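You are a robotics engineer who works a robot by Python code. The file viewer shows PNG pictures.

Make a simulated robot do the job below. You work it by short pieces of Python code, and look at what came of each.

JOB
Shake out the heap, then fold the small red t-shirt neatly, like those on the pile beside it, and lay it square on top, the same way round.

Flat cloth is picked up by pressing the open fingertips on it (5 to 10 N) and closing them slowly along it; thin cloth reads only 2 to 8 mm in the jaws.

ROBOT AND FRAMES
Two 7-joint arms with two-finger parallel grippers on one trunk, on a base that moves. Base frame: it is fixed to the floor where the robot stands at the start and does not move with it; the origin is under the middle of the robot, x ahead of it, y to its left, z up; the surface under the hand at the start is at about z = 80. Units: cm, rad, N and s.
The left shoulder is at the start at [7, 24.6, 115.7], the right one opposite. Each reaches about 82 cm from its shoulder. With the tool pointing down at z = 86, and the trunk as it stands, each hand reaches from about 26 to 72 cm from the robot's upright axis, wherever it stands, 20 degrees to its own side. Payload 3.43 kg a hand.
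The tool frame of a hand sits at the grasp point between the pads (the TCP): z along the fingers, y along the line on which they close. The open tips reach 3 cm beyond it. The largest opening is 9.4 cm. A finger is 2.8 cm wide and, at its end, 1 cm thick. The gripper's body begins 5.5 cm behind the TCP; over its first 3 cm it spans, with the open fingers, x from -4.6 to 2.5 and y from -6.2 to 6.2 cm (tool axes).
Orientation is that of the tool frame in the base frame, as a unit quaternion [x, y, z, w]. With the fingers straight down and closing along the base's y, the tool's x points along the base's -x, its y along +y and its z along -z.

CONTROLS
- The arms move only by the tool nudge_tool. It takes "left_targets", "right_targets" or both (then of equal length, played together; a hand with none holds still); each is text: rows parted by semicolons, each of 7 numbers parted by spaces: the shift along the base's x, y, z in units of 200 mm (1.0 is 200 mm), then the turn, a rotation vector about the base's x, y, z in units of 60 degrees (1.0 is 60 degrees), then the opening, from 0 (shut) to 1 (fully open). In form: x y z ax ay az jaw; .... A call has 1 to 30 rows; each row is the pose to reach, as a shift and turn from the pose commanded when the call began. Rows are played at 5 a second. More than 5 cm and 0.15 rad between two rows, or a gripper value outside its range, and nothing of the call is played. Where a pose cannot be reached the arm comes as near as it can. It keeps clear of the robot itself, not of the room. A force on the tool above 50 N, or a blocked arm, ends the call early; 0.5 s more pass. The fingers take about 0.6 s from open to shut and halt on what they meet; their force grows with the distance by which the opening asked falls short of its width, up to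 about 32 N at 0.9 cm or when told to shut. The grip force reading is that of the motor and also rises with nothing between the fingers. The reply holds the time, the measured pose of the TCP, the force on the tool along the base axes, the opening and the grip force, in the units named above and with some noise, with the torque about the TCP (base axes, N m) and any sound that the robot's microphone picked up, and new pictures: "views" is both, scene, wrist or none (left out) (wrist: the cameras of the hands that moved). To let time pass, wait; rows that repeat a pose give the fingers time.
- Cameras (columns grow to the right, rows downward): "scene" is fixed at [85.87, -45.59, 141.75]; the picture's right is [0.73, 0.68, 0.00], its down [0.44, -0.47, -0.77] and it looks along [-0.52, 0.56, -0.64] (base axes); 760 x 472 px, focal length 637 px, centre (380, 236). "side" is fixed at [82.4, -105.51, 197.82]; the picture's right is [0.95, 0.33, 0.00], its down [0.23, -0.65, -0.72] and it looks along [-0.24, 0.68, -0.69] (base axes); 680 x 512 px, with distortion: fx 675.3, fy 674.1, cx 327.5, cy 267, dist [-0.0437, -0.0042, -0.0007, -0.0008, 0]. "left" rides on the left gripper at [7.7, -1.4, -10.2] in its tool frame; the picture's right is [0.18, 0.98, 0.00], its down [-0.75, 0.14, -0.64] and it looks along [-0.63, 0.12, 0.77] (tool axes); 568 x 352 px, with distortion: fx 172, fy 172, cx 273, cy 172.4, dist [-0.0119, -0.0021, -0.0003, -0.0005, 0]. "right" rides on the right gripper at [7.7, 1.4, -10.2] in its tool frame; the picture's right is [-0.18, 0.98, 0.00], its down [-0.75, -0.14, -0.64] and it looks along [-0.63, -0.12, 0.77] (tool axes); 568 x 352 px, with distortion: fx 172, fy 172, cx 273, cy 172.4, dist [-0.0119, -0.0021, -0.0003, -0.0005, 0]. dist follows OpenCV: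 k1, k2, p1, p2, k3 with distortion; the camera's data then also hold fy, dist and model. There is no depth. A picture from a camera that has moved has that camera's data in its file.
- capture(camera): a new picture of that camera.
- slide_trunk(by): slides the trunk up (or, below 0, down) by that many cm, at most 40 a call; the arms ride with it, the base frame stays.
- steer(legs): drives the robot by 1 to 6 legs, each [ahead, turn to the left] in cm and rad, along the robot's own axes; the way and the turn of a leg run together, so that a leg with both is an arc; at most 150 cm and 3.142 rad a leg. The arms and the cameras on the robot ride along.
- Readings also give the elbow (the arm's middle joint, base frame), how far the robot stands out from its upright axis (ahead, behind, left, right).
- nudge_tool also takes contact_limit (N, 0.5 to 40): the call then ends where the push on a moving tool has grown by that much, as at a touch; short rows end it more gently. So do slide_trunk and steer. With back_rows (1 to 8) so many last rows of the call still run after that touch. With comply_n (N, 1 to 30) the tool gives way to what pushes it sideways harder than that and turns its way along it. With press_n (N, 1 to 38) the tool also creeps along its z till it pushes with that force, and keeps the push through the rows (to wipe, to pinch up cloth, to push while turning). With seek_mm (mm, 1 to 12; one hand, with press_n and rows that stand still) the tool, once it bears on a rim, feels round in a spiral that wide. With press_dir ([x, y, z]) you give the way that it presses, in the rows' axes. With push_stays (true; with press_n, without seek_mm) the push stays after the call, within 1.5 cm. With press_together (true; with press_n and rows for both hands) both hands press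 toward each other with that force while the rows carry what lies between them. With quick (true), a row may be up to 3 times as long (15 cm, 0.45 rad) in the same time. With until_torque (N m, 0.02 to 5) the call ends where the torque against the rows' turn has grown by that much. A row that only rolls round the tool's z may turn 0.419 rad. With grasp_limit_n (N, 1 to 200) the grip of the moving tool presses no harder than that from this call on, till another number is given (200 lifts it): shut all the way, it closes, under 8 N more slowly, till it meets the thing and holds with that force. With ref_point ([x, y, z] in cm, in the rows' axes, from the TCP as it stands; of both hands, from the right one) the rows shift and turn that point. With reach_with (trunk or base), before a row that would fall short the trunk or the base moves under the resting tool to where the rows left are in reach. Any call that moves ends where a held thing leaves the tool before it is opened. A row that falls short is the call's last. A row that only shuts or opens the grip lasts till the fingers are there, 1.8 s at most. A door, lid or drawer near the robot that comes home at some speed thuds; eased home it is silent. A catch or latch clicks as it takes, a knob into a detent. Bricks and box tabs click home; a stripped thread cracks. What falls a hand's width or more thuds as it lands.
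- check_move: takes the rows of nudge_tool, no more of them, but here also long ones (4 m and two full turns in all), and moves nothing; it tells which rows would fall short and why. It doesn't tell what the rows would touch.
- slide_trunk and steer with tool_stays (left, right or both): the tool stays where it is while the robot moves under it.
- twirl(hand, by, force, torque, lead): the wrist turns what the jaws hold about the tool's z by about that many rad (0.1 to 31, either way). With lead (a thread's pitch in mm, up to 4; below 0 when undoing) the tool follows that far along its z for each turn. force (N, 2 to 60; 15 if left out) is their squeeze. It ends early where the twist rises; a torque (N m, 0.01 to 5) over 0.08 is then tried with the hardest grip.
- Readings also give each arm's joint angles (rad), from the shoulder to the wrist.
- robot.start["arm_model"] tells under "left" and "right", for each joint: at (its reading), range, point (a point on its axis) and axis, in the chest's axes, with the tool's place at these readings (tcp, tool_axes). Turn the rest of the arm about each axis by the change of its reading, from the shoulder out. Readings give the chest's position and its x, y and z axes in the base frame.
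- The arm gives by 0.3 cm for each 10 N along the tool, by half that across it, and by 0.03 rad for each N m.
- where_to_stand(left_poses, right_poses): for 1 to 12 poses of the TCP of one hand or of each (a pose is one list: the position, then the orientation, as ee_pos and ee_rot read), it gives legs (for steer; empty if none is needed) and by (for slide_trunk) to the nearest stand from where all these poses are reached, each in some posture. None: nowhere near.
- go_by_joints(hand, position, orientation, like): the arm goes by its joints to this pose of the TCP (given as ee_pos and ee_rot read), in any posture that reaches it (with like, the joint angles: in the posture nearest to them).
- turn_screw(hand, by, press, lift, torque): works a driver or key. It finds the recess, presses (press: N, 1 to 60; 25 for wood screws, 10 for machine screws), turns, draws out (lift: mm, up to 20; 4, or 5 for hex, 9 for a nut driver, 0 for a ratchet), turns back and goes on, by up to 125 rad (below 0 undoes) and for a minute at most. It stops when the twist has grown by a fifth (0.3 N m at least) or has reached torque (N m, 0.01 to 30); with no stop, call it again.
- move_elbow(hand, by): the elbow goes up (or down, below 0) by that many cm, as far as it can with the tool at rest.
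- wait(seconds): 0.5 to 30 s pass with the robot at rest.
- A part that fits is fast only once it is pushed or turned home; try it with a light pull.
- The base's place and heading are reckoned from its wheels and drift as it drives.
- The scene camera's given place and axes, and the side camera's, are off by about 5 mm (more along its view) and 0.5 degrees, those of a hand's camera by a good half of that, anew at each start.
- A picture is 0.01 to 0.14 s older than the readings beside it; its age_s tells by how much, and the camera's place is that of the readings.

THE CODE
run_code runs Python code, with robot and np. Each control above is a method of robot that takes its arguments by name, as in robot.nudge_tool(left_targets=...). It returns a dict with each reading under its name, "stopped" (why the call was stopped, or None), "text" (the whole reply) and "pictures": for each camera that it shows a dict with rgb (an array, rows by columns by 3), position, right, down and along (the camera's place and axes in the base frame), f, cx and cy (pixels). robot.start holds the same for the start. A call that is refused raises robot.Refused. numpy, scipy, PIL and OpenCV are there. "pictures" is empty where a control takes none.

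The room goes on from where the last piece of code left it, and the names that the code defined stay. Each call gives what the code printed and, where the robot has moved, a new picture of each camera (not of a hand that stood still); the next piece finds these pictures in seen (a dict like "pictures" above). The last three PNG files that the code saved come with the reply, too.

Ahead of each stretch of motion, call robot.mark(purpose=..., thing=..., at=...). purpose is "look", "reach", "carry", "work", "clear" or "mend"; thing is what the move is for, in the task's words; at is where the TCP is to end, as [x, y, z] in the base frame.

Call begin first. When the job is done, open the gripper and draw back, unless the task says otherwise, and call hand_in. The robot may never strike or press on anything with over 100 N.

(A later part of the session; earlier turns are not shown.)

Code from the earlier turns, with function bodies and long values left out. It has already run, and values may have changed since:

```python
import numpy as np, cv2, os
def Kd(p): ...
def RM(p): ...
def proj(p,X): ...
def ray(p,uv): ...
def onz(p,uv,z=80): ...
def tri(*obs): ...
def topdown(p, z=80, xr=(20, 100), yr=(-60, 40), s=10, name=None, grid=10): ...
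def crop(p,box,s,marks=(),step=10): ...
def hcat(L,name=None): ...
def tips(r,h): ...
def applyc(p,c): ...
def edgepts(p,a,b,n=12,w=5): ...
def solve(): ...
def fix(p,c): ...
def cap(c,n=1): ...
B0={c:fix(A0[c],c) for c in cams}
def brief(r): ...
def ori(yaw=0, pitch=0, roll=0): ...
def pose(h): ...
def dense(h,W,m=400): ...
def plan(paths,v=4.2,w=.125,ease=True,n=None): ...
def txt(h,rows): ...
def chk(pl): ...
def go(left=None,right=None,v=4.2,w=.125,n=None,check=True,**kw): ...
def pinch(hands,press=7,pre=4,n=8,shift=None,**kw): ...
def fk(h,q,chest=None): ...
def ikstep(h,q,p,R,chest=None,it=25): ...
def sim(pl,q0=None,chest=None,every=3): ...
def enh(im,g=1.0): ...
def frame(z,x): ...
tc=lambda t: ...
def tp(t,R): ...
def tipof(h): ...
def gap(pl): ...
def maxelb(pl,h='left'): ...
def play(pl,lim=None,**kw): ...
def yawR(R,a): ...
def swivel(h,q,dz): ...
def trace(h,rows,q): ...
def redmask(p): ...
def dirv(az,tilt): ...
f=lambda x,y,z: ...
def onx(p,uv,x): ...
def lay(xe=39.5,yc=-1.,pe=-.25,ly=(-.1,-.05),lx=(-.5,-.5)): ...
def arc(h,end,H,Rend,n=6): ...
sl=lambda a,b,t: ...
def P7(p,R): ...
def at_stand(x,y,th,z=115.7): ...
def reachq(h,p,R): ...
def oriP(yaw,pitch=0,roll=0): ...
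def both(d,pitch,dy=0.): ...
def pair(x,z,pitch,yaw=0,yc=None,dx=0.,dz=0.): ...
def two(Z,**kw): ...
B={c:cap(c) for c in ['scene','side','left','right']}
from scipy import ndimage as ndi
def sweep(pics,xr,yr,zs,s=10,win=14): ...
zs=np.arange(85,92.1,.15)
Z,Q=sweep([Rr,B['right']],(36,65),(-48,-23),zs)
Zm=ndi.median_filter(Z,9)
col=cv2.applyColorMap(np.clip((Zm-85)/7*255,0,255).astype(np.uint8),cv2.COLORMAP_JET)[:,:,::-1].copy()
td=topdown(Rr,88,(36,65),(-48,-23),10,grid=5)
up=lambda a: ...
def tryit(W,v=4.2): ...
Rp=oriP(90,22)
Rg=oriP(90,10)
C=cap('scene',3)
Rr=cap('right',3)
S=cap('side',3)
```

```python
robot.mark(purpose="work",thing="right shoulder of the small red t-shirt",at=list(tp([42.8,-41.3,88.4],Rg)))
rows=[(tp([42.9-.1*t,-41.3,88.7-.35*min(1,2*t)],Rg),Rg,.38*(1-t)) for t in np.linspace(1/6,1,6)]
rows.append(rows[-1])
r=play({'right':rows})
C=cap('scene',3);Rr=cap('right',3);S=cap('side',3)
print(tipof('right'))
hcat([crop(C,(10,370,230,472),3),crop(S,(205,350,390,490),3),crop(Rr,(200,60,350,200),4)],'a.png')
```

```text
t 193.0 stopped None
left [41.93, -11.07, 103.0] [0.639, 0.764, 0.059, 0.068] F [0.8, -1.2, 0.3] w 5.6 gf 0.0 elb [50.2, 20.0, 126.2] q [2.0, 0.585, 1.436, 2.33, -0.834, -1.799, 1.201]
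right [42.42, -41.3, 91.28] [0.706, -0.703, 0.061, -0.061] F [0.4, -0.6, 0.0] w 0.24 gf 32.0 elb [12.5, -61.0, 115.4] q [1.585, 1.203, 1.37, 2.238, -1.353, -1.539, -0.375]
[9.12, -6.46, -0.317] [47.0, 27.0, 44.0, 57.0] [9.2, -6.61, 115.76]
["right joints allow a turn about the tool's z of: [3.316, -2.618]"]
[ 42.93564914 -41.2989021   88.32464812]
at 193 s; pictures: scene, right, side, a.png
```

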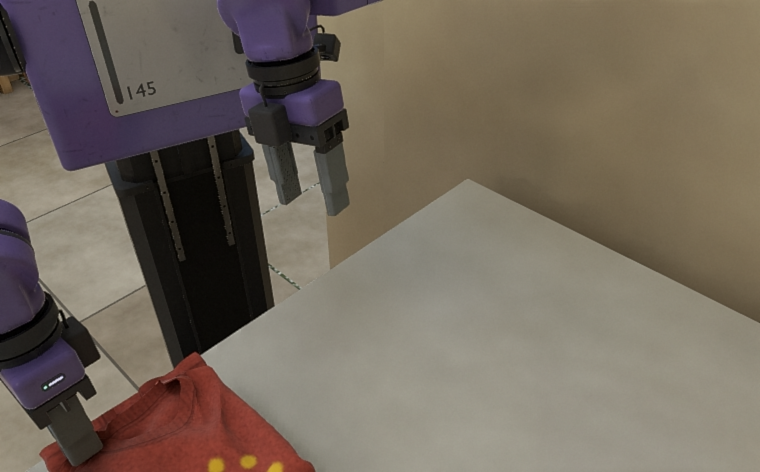

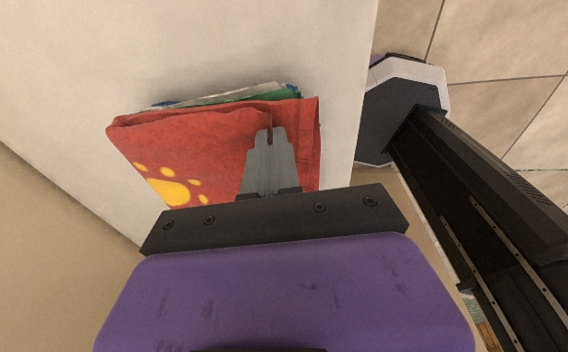

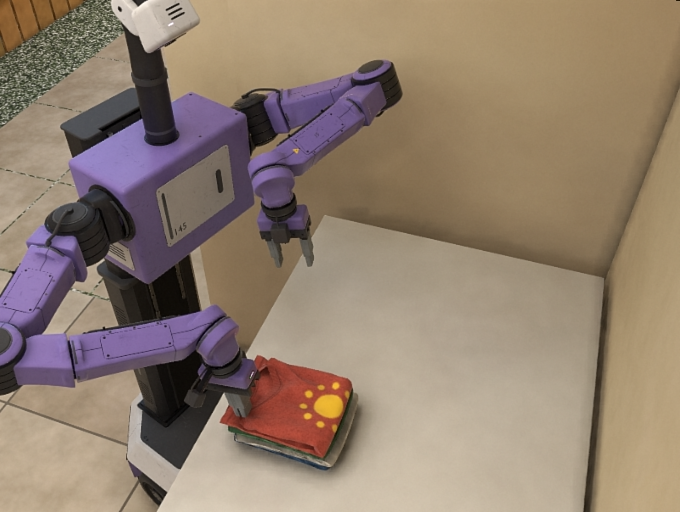

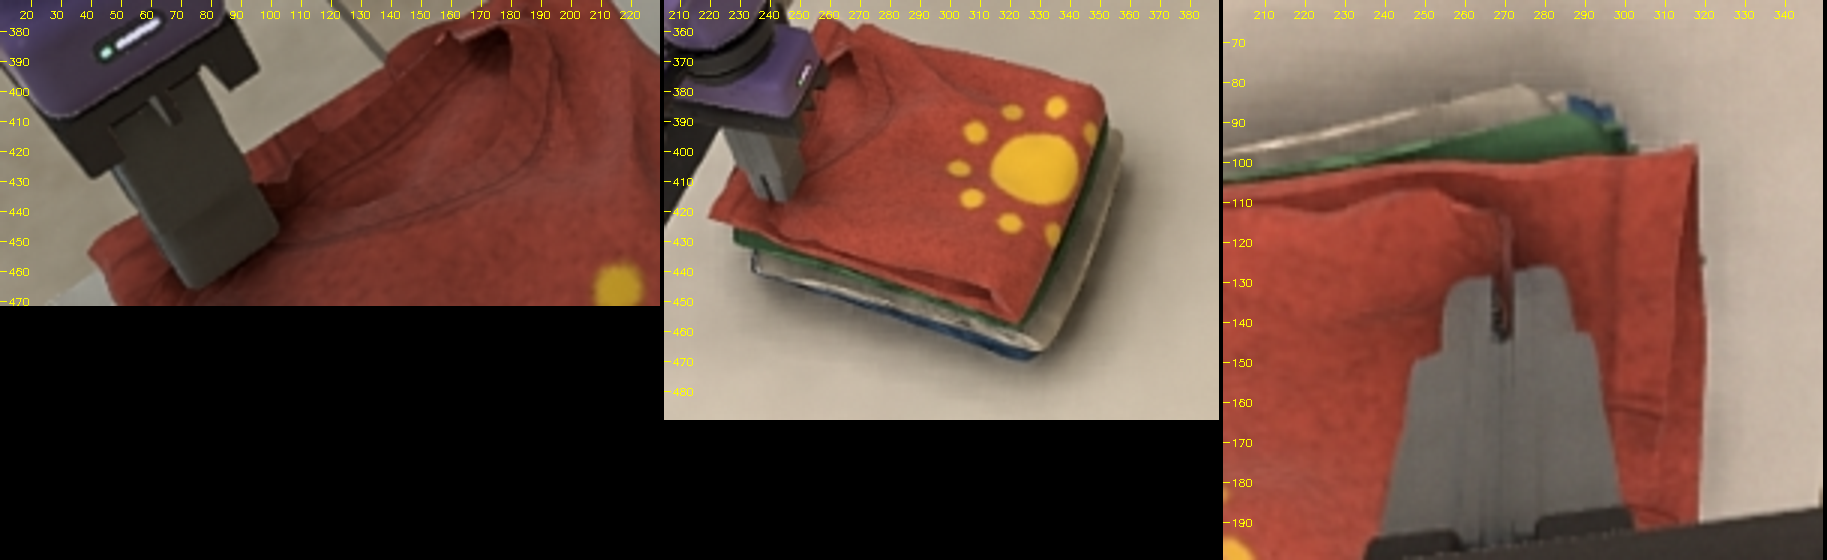

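```python
Rp=oriP(90,16)
robot.mark(purpose="work",thing="top half of the small red t-shirt",at=list(tp([40.3,-41.5,89.3],Rp)))
r=go(right=[(tp([42.3,-41.35,89.8],oriP(90,12)),oriP(90,12),0),(tp([40.3,-41.5,89.3],Rp),Rp,0)],v=.7)
C=cap('scene',3);Rr=cap('right',3);S=cap('side',3)
print(tipof('right'))
hcat([crop(C,(10,340,230,472),3),crop(S,(205,350,390,490),3),crop(Rr,(90,60,350,200),3)],'a.png')
```

```text
t 195.0 stopped None
left [41.93, -11.07, 103.0] [0.639, 0.764, 0.059, 0.068] F [0.5, -1.2, 0.4] w 5.6 gf 0.1 elb [50.2, 20.0, 126.2] q [2.0, 0.585, 1.436, 2.33, -0.834, -1.799, 1.201]
right [39.39, -41.49, 92.25] [-0.699, 0.702, -0.097, 0.098] F [1.4, -0.6, 0.2] w 0.24 gf 31.7 elb [7.5, -61.3, 115.3] q [1.59, 1.374, 1.36, 2.41, -1.484, -1.466, -0.374]
[9.12, -6.46, -0.317] [43.0, 27.0, 44.0, 59.0] [9.19, -6.62, 115.76]
["right joints allow a turn about the tool's z of: [3.316, -2.618]"]
[ 40.20925155 -41.48755302  89.36403034]
at 200 s; pictures: scene, right, side
```

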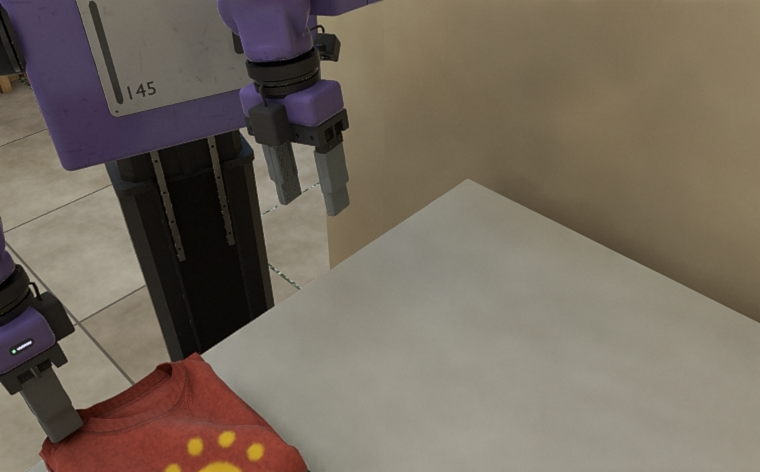

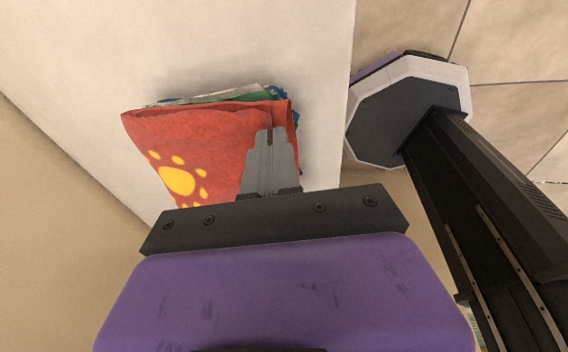

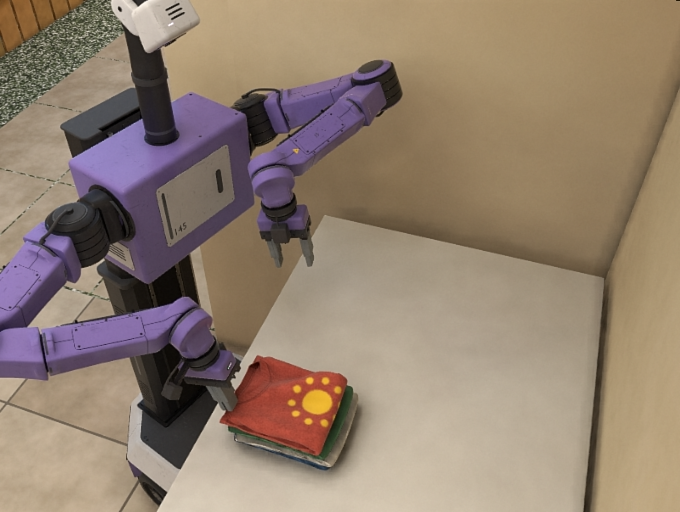

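```python
hcat([crop(C,(10,340,330,472),3),crop(S,(205,340,390,490),4)],'a.png')
hcat([crop(Rr,(100,60,330,220),5)],'b.png')
```

```text
at 200 s; pictures: a.png, b.png
```

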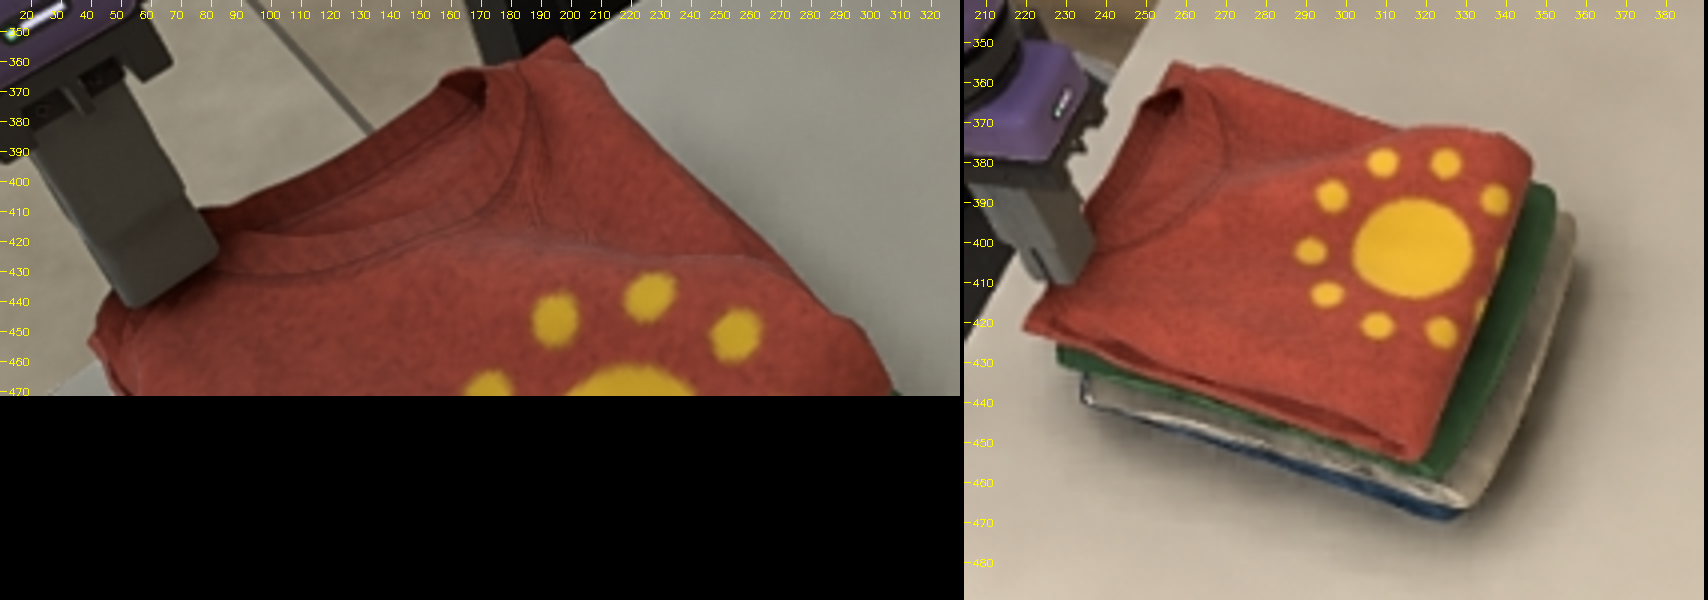

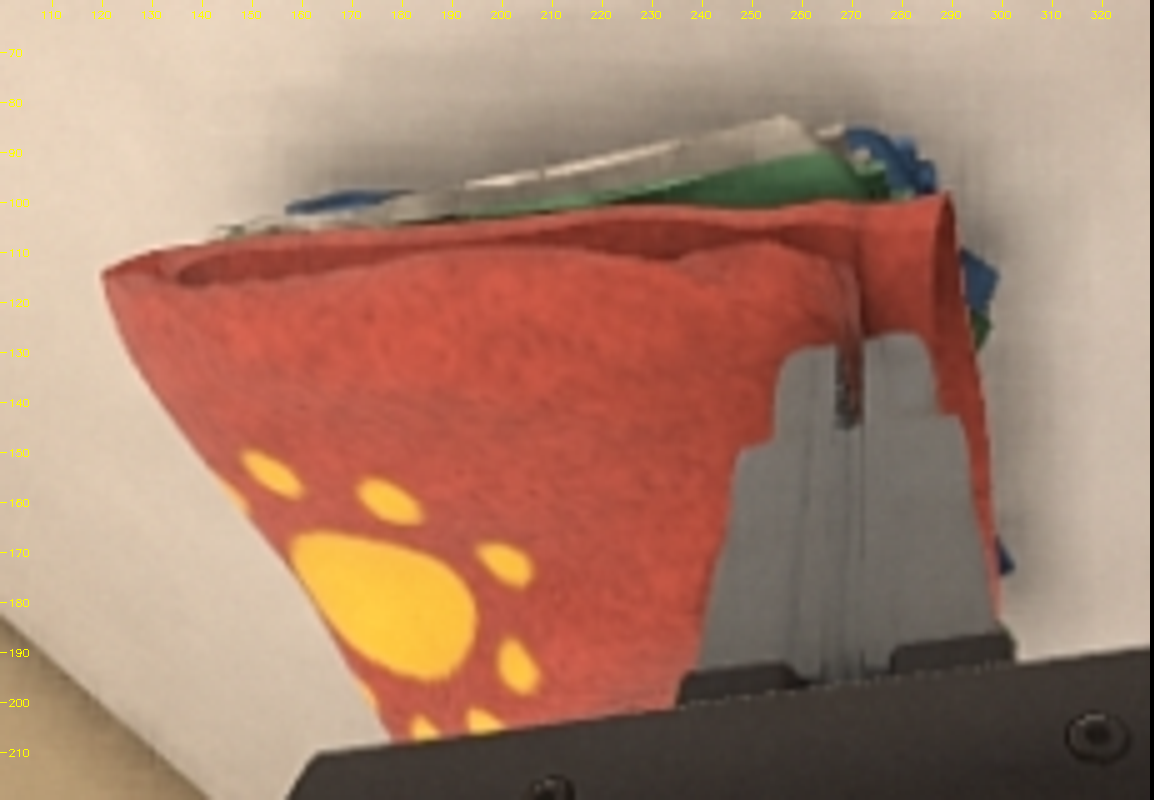

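```python
R1=oriP(90,13);R2=oriP(80,5)
robot.mark(purpose="clear",thing="small red t-shirt",at=list(tp([38.0,-40.5,92.5],R2)))
rows=[(tp([40.3-1.1*t,-41.5,89.3+.1*t],sl(Rp,R1,t)),sl(Rp,R1,t),.3*t) for t in (.33,.66,1,1)]
rows+=[(tp([39.2-1.2*t,-41.5+t*t,89.4+3.1*t],sl(R1,R2,t)),sl(R1,R2,t),.3+.2*t) for t in (.25,.55,.85,1)]
pl={'right':rows};c=chk(pl);print(c)
if 'every row' in c: r=play(pl)
C=cap('scene',3);Rr=cap('right',3);S=cap('side',3)
print(tipof('right'))
hcat([crop(C,(10,340,330,472),3),crop(S,(205,340,390,490),4)],'a.png')
up=lambda a,k=2.5:cv2.resize(a,None,fx=k,fy=k,interpolation=cv2.INTER_CUBIC)
hcat([crop(Rr,(90,40,330,200),4),up(topdown(Rr,88.5,(35,65),(-48,-23),10,grid=5),2.2)],'b.png')
```

```text
every row is in reach
t 203.3 stopped None
left [41.92, -11.08, 103.0] [0.639, 0.764, 0.059, 0.068] F [0.6, -1.0, 0.4] w 5.6 gf 0.0 elb [50.2, 20.0, 126.2] q [2.002, 0.585, 1.438, 2.33, -0.834, -1.799, 1.201]
right [37.73, -40.5, 95.49] [-0.643, 0.765, -0.031, 0.035] F [0.4, 0.0, -0.6] w 4.72 gf 0.2 elb [9.7, -61.2, 116.3] q [1.665, 1.299, 1.428, 2.377, -1.121, -1.745, -0.096]
[9.12, -6.46, -0.317] [42.0, 27.0, 44.0, 58.0] [9.19, -6.62, 115.76]
["right joints allow a turn about the tool's z of: [3.142, -2.967]"]
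[ 38.01000719 -40.50725376  92.50310473]
at 203 s; pictures: scene, right, side, a.png, b.png
```

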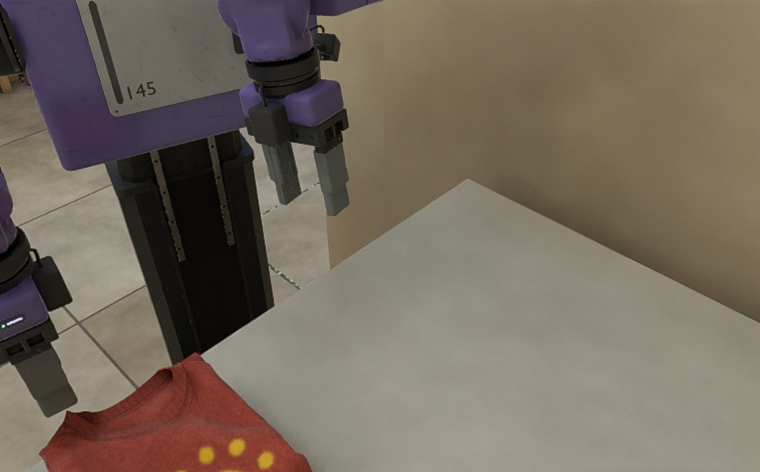

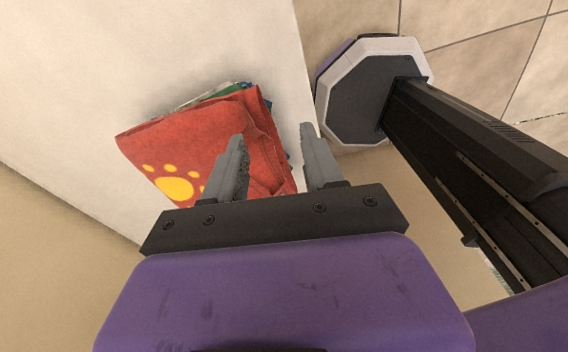

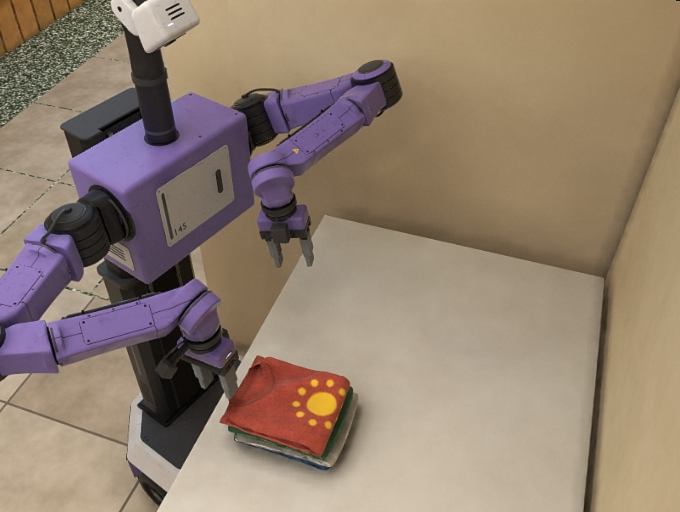

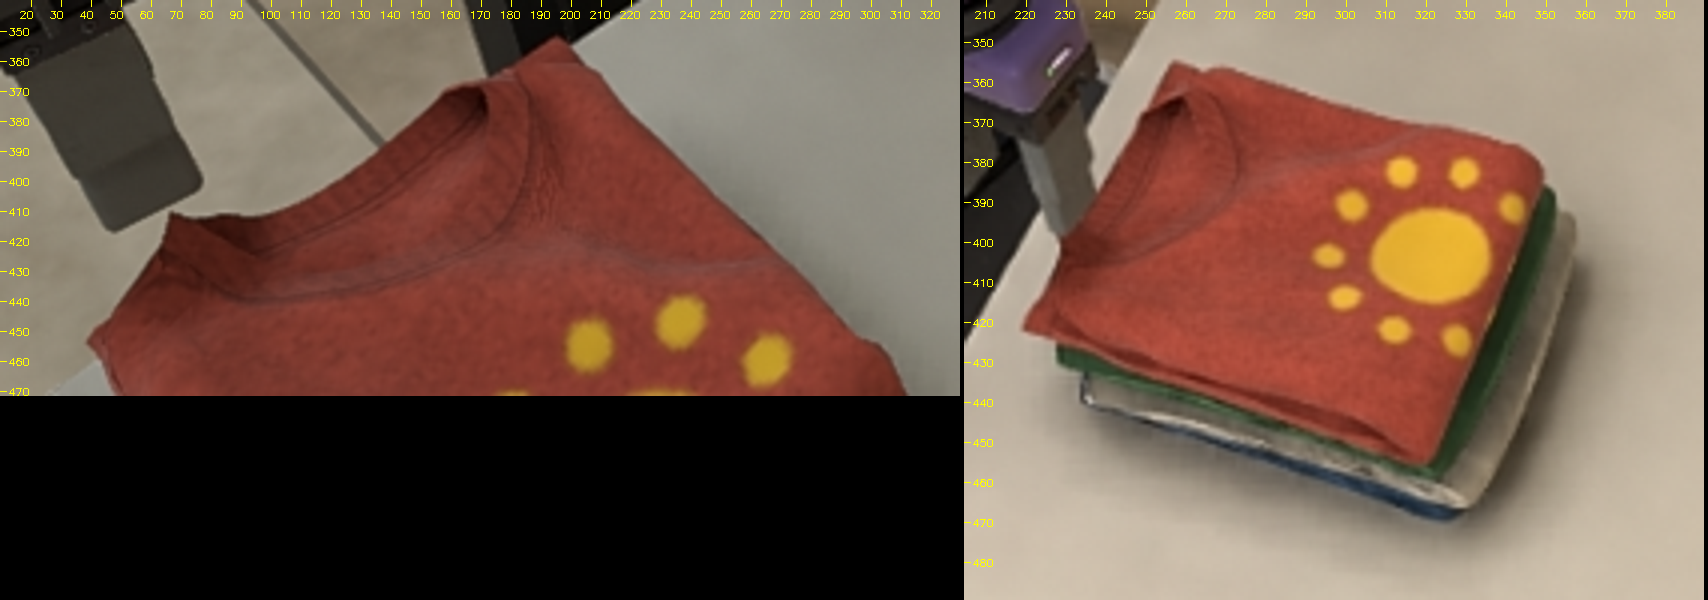

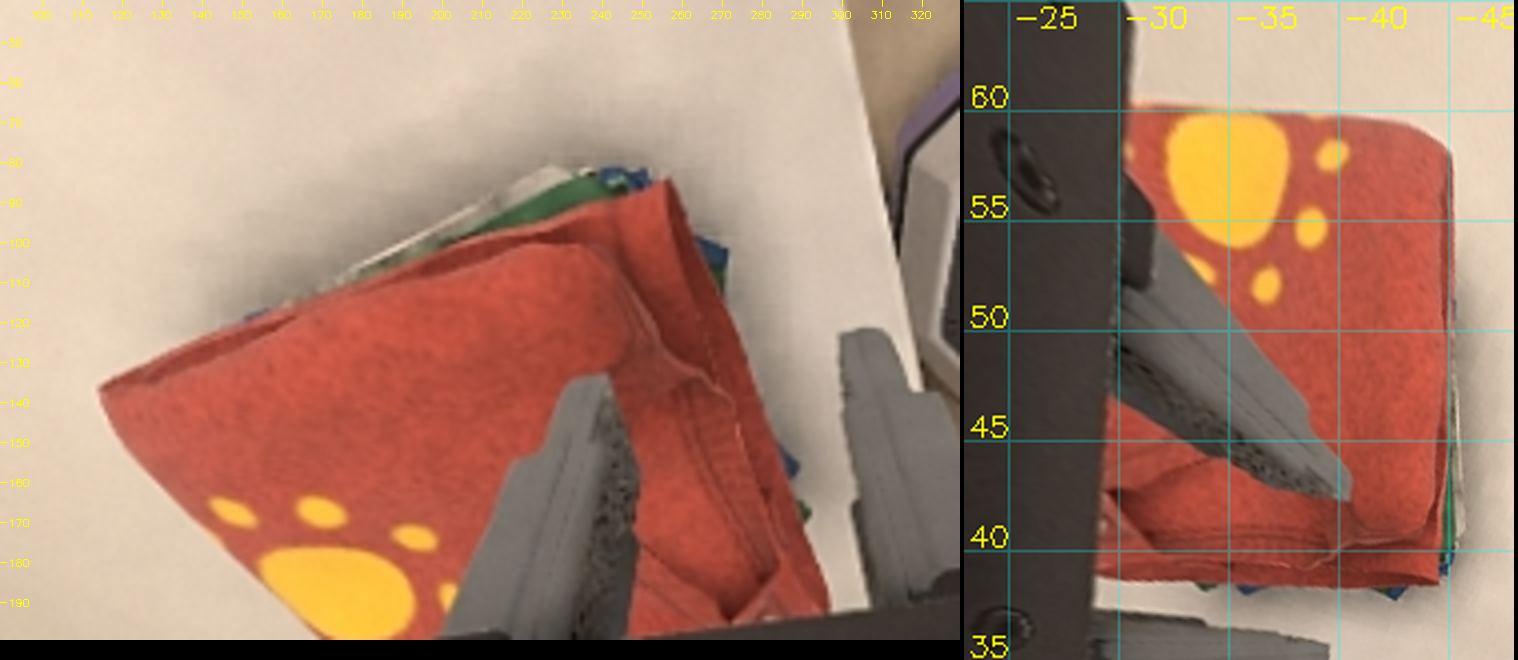

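```python
for uv,z in [((271,101),81),((289,157),81),((292,167),84.8),((273,113),84.8)]: print(uv,np.round(onz(Rr,uv,z),1))
Ra=oriP(135,2);Rb=oriP(180,2);Rc=oriP(180,5)
W=[(tp([36.6,-37.8,92.2],Ra),Ra,.6),(tp([35.8,-35.9,88.0],Rb),Rb,.68),(tp([36.0,-35.85,80.9],Rc),Rc,.68)]
pl=plan({'right':W},v=3.0,w=.14);print(len(pl['right']),chk(pl))
for p,R,j in pl['right']:
    M=R.as_matrix();t=p+3*M[:,2]
    ext=max((t+sx*1.4*M[:,0]+sy*(j*4.7+1.2)*M[:,1])[0] for sx in(-1,1) for sy in(-1,1))
    print(t.round(1),round(ext,1),round(j,2))
print(chk(plan({'right':W+[(tp([43.2,-35.85,80.9],Rc),Rc,.68)]},v=4,w=.14)))
```

```text
(271, 101) [ 39.4 -40.4  81. ]
(289, 157) [ 39.9 -30.3  81. ]
(292, 167) [ 39.1 -31.   84.8]
(273, 113) [ 38.9 -40.1  84.8]
17 every row is in reach
[ 37.9 -40.3  92.5] 41.6 0.51
[ 37.7 -39.9  92.5] 41.4 0.52
[ 37.5 -39.5  92.5] 41.4 0.54
[ 37.3 -39.1  92.4] 41.3 0.55
[ 37.1 -38.7  92.4] 41.2 0.56
[ 36.9 -38.4  92.3] 41.0 0.58
[ 36.7 -38.   92.3] 40.7 0.59
[ 36.6 -37.7  92.2] 40.3 0.6
[ 36.4 -37.3  91.9] 39.9 0.62
[ 36.2 -36.9  91.4] 39.4 0.63
[ 36.  -36.5  90.7] 38.8 0.64
[ 35.9 -36.2  89.8] 38.2 0.66
[ 35.8 -36.   88.7] 37.6 0.67
[ 35.8 -35.9  87.4] 37.2 0.68
[ 35.9 -35.9  84.7] 37.3 0.68
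[ 36.  -35.9  82.1] 37.4 0.68
[ 36.  -35.9  80.9] 37.4 0.68
every row is in reach
at 203 s; pictures: scene, side
```

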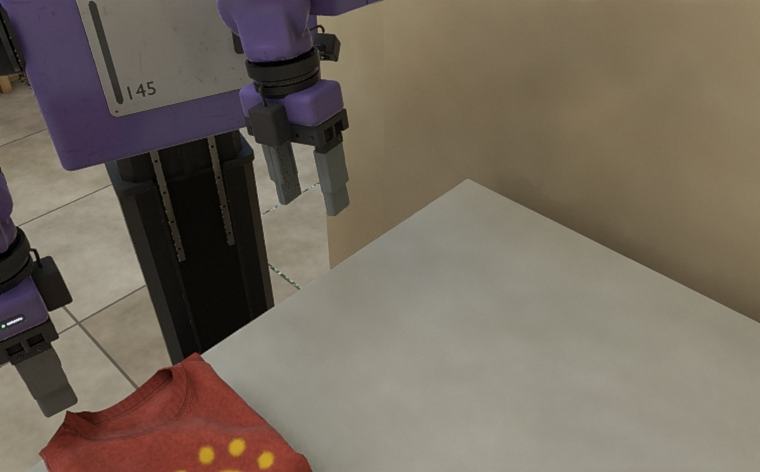

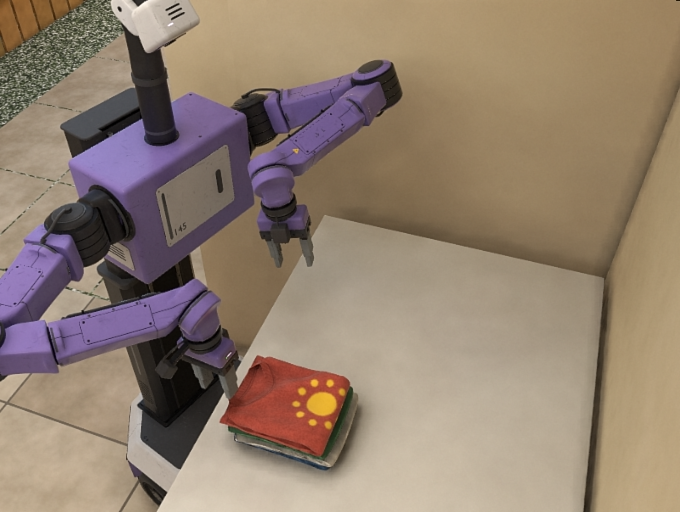

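```python
W=[(tp([36.6,-37.8,92.2],Ra),Ra,.6),(tp([35.8,-35.7,88.0],Rb),Rb,.68),(tp([36.3,-35.65,80.9],Rc),Rc,.68)]
robot.mark(purpose="mend",thing="pile of folded shirts",at=list(W[-1][0]))
r=go(right=W,v=3.0,w=.14)
C=cap('scene',3);Rr=cap('right',3);S=cap('side',3)
print(tipof('right'))
hcat([crop(S,(185,340,390,490),4),crop(Rr,(150,20,400,220),3)],'a.png')
```

```text
t 207.4 stopped None
left [41.94, -11.06, 103.01] [0.639, 0.764, 0.059, 0.068] F [0.6, -1.0, 0.9] w 5.6 gf 0.0 elb [50.2, 20.1, 126.2] q [2.002, 0.585, 1.438, 2.33, -0.834, -1.799, 1.201]
right [36.05, -35.65, 83.81] [0.999, 0.001, 0.042, 0.002] F [-0.1, -0.4, -0.1] w 6.32 gf 0.1 elb [13.4, -60.4, 111.1] q [1.281, 1.143, 1.395, 2.36, -1.588, -1.56, -1.714]
[9.12, -6.46, -0.317] [44.0, 27.0, 44.0, 56.0] [9.2, -6.6, 115.75]
["right joints allow a turn about the tool's z of: [4.712, -1.222]"]
[ 36.30181792 -35.6617387   80.82061044]
at 207 s; pictures: scene, right, side, a.png
```

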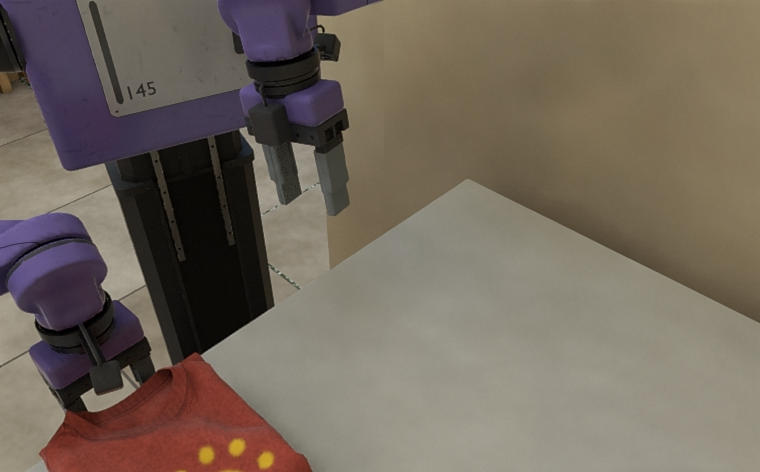

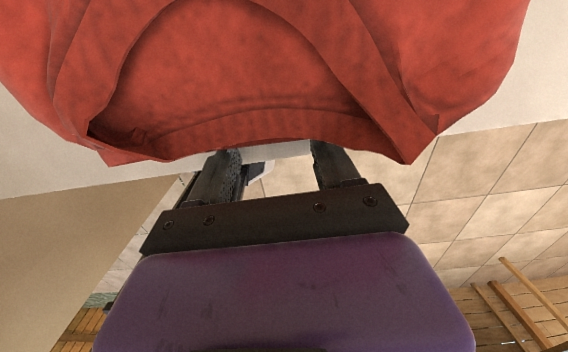

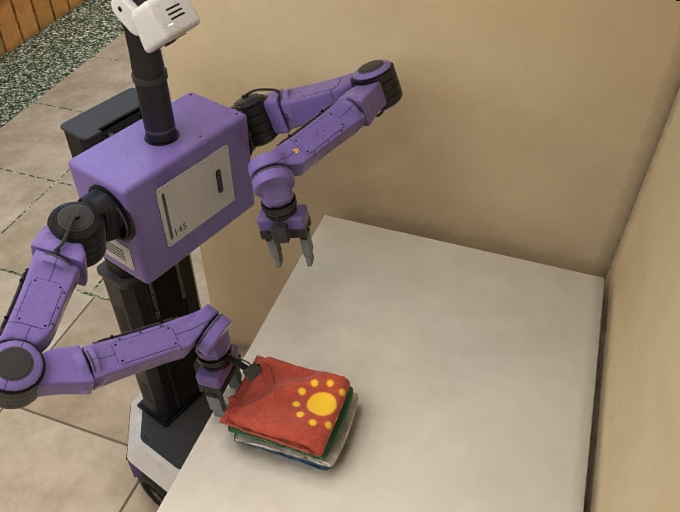

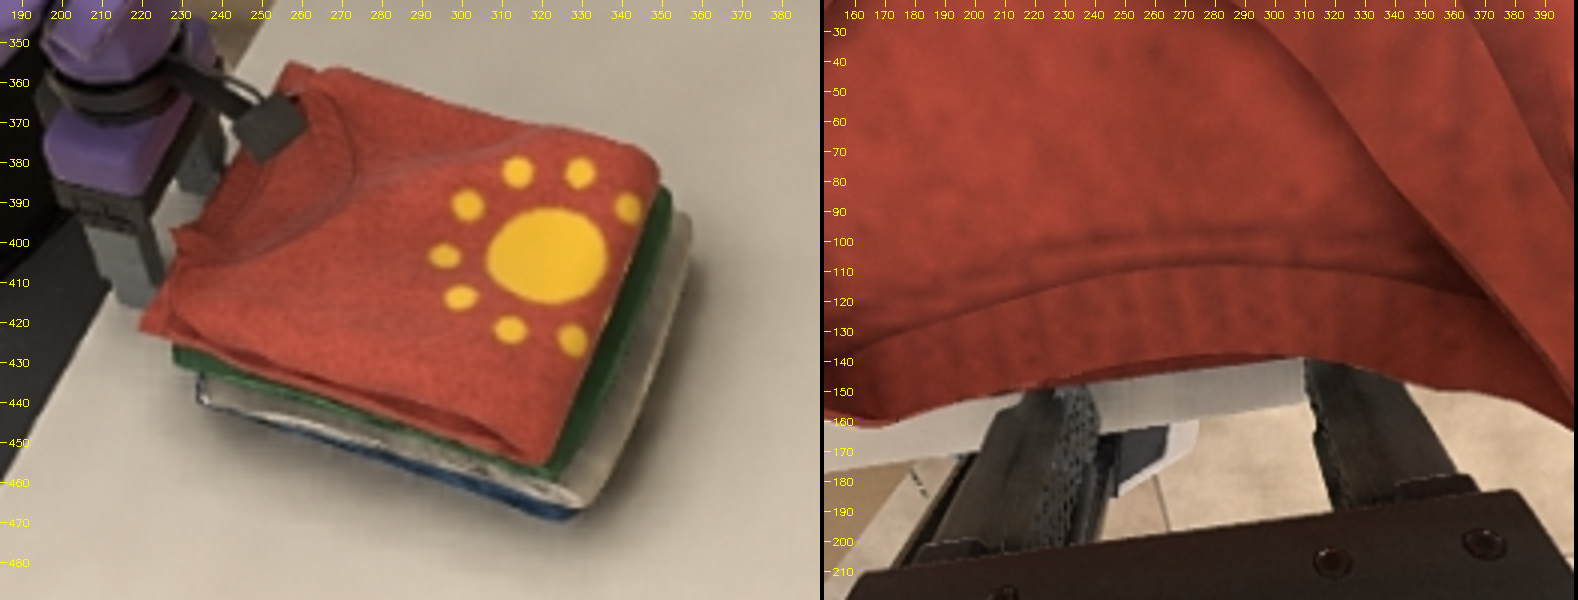

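```python
robot.mark(purpose="mend",thing="pile of folded shirts",at=list(tp([43.0,-35.65,80.9],Rc)))
r=go(right=[(tp([40.8,-35.65,80.9],Rc),Rc,.68)],v=.5,contact_limit=10)
C=cap('scene',3);Rr=cap('right',3);S=cap('side',3)
print(tipof('right'))
hcat([crop(B0['side'],(195,340,390,490),4),crop(S,(195,340,390,490),4)],'a.png')
```

```text
t 210.0 stopped None
left [41.92, -11.07, 103.0] [0.639, 0.764, 0.059, 0.068] F [0.5, -0.9, 1.1] w 5.6 gf 0.1 elb [50.2, 20.0, 126.2] q [2.002, 0.585, 1.438, 2.33, -0.834, -1.799, 1.201]
right [40.52, -35.69, 83.95] [0.999, 0.0, 0.044, -0.001] F [-1.6, 0.2, -0.8] w 6.32 gf 0.0 elb [16.7, -59.6, 111.0] q [1.323, 1.031, 1.41, 2.213, -1.52, -1.546, -1.763]
[9.12, -6.46, -0.317] [48.0, 27.0, 44.0, 55.0] [9.18, -6.61, 115.75]
["right joints allow a turn about the tool's z of: [4.712, -1.222]"]
[ 40.78375235 -35.68400563  80.96162272]
at 210 s; pictures: scene, right, side, a.png
```

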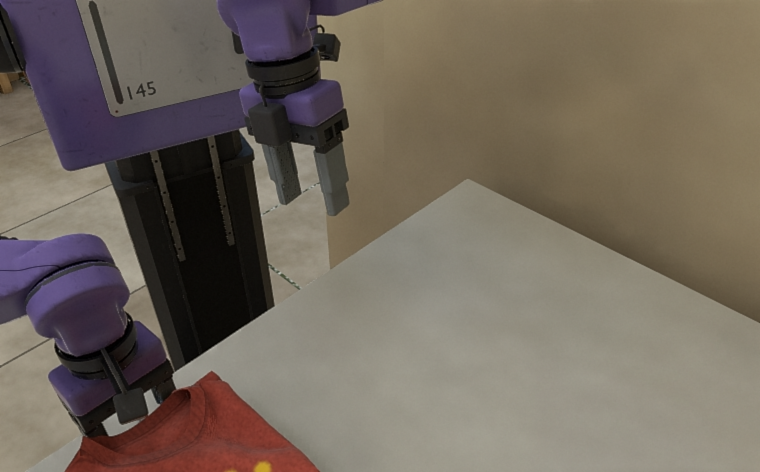

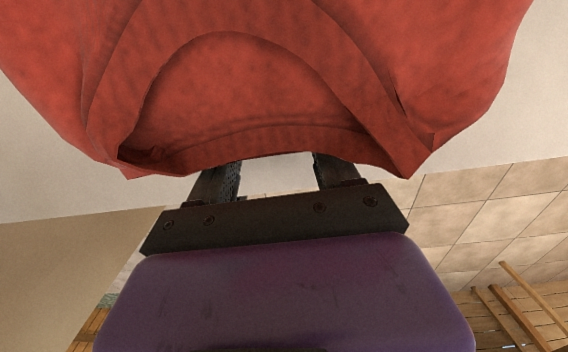

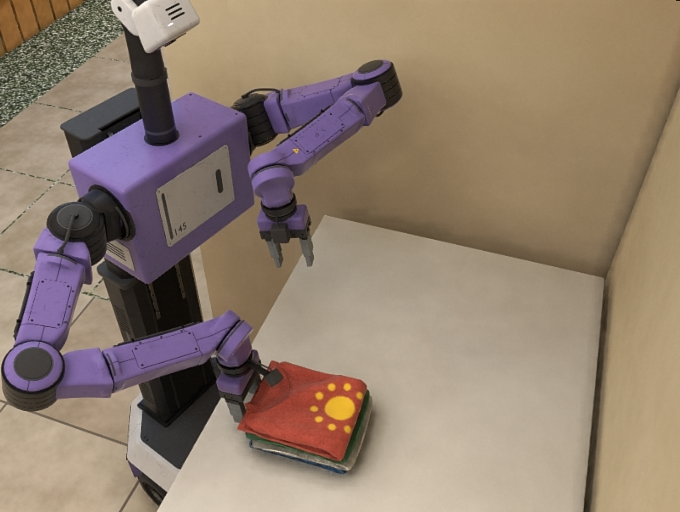

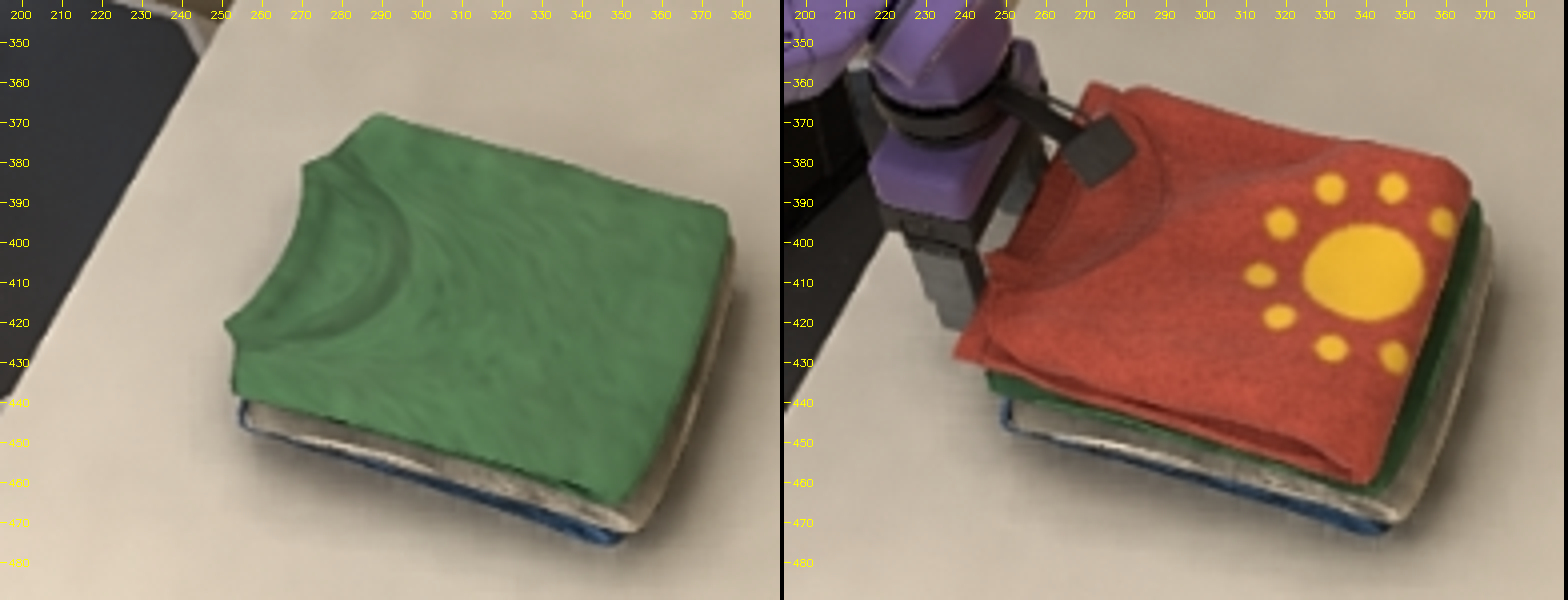

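```python
robot.mark(purpose="mend",thing="pile of folded shirts",at=list(tp([42.2,-35.65,80.9],Rc)))
r=go(right=[(tp([42.2,-35.65,80.9],Rc),Rc,.68)],v=.5,contact_limit=10)
S=cap('side',3)
hcat([crop(B0['side'],(195,340,390,490),4),crop(S,(195,340,390,490),4)],'a.png')
Rd=oriP(170,0);Re=oriP(135,0)
W=[(tp([39.0,-35.65,81.6],Rc),Rc,.68),(tp([37.5,-37.0,90],Rd),Rd,.75),(tp([37.5,-44,103],Re),Re,1.)]
pl=plan({'right':W},v=3.0);print(len(pl['right']),chk(pl))
for p,R,j in pl['right']:
    M=R.as_matrix();t=p+3*M[:,2]
    ext=max((t+sx*1.4*M[:,0]+sy*(j*4.7+1.2)*M[:,1])[0] for sx in(-1,1) for sy in(-1,1))
    print(t.round(1),round(ext,1),round(j,2))
```

```text
t 211.6 stopped None
left [41.91, -11.07, 103.01] [0.639, 0.764, 0.059, 0.068] F [0.7, -1.2, 0.9] w 5.6 gf 0.1 elb [50.2, 20.0, 126.1] q [2.002, 0.585, 1.438, 2.33, -0.833, -1.799, 1.201]
right [41.97, -35.59, 83.87] [0.999, 0.0, 0.044, -0.001] F [-1.5, -0.3, -0.6] w 6.32 gf 0.1 elb [17.7, -59.2, 110.61] q [1.306, 0.993, 1.44, 2.161, -1.504, -1.557, -1.775]
[9.12, -6.46, -0.317] [50.0, 27.0, 44.0, 54.0] [9.18, -6.61, 115.74]
["right joints allow a turn about the tool's z of: [4.712, -1.222]"]
11 every row is in reach
[ 40.4 -35.6  81.1] 41.8 0.68
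[ 38.7 -35.7  82.1] 40.2 0.69
[ 38.1 -36.   84.5] 39.8 0.71
[ 37.6 -36.5  87.7] 39.6 0.73
[ 37.5 -37.2  90.6] 39.8 0.76
[ 37.5 -38.   93.2] 40.4 0.81
[ 37.5 -39.1  95.6] 41.0 0.85
[ 37.5 -40.5  98.1] 41.5 0.9
[ 37.5 -42.1 100.5] 42.1 0.95
[ 37.5 -43.4 102.2] 42.5 0.98
[ 37.5 -44.  103. ] 42.7 1.0
at 212 s; pictures: scene, right, side, a.png
```

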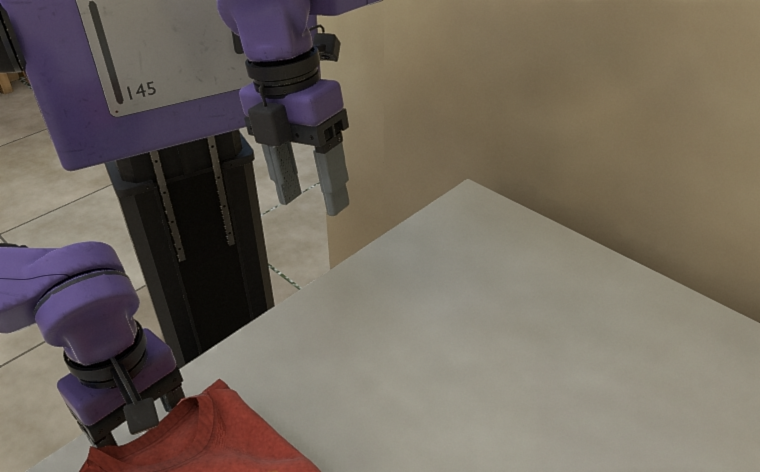

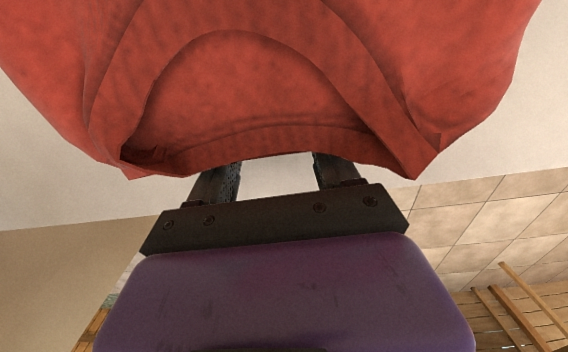

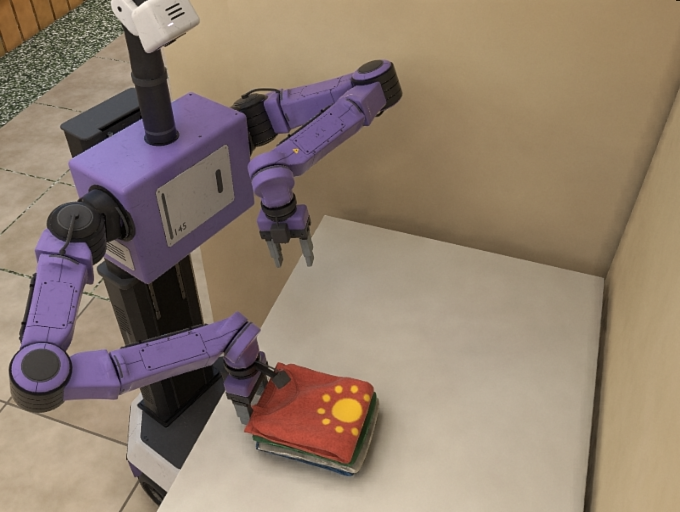

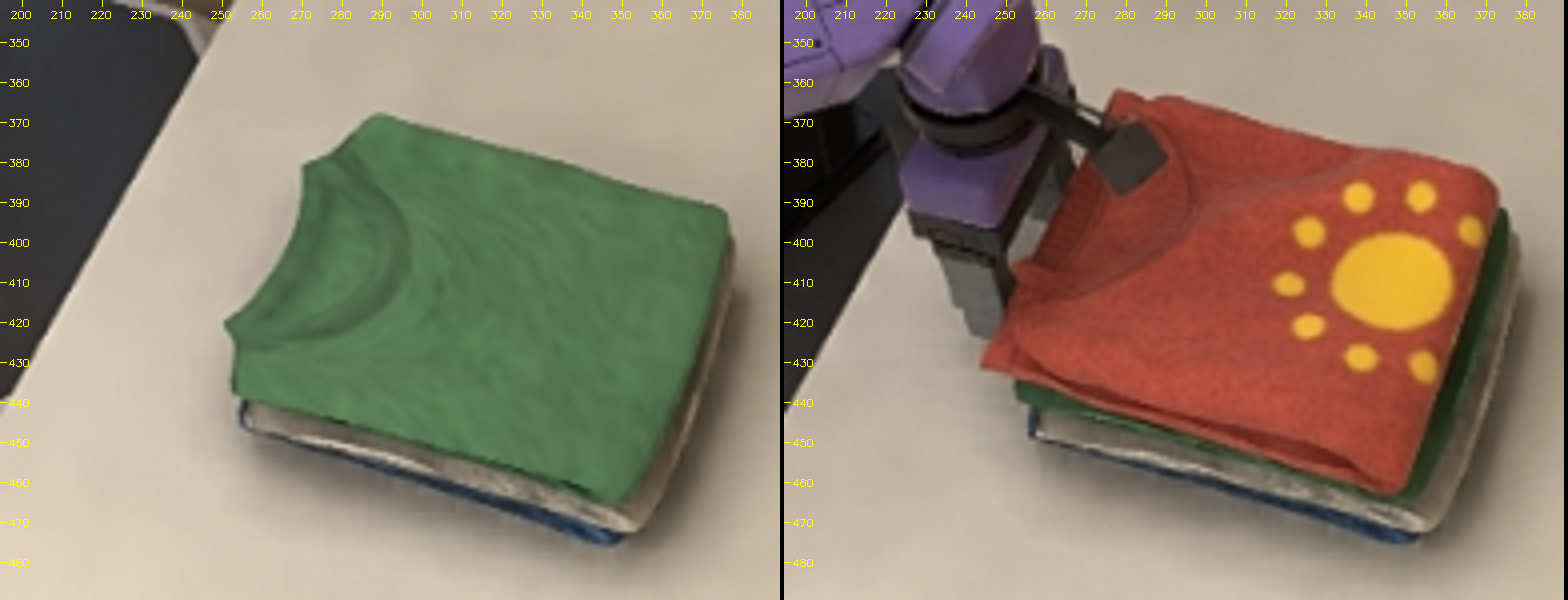

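```python
Rd=oriP(178,2);Re=oriP(165,0)
W=[(tp([39.0,-35.65,81.4],Rc),Rc,.68),(tp([37.3,-36.8,90],Rd),Rd,.75),(tp([36.0,-47,103],Re),Re,1.)]
robot.mark(purpose="clear",thing="pile of folded shirts",at=list(W[-1][0]))
r=go(right=W,v=3.0)
C=cap('scene',4);Rr=cap('right',3);S=cap('side',6);L=cap('left',3)
hcat([crop(B0['side'],(225,345,395,490),5),crop(S,(225,345,395,490),5)],'a.png')
hcat([crop(C,(40,350,360,472),3),crop(Rr,(0,0,400,200),2)],'b.png')
```

```text
t 214.4 stopped None
left [41.95, -11.08, 103.0] [0.639, 0.764, 0.059, 0.068] F [-0.3, 0.8, 0.6] w 5.6 gf 0.1 elb [50.3, 20.0, 126.3] q [1.995, 0.585, 1.433, 2.334, -0.845, -1.796, 1.203]
right [36.01, -47.1, 106.01] [0.991, -0.131, -0.002, 0.0] F [0.2, 0.2, 0.3] w 9.24 gf 0.0 elb [6.4, -61.2, 118.0] q [1.819, 1.405, 1.606, 2.236, -0.583, -2.204, -1.567]
[9.12, -6.46, -0.317] [49.0, 27.0, 44.0, 59.0] [9.21, -6.62, 116.02]
["right joints allow a turn about the tool's z of: [4.538, -1.396]"]
at 214 s; pictures: scene, right, side, a.png, b.png
```

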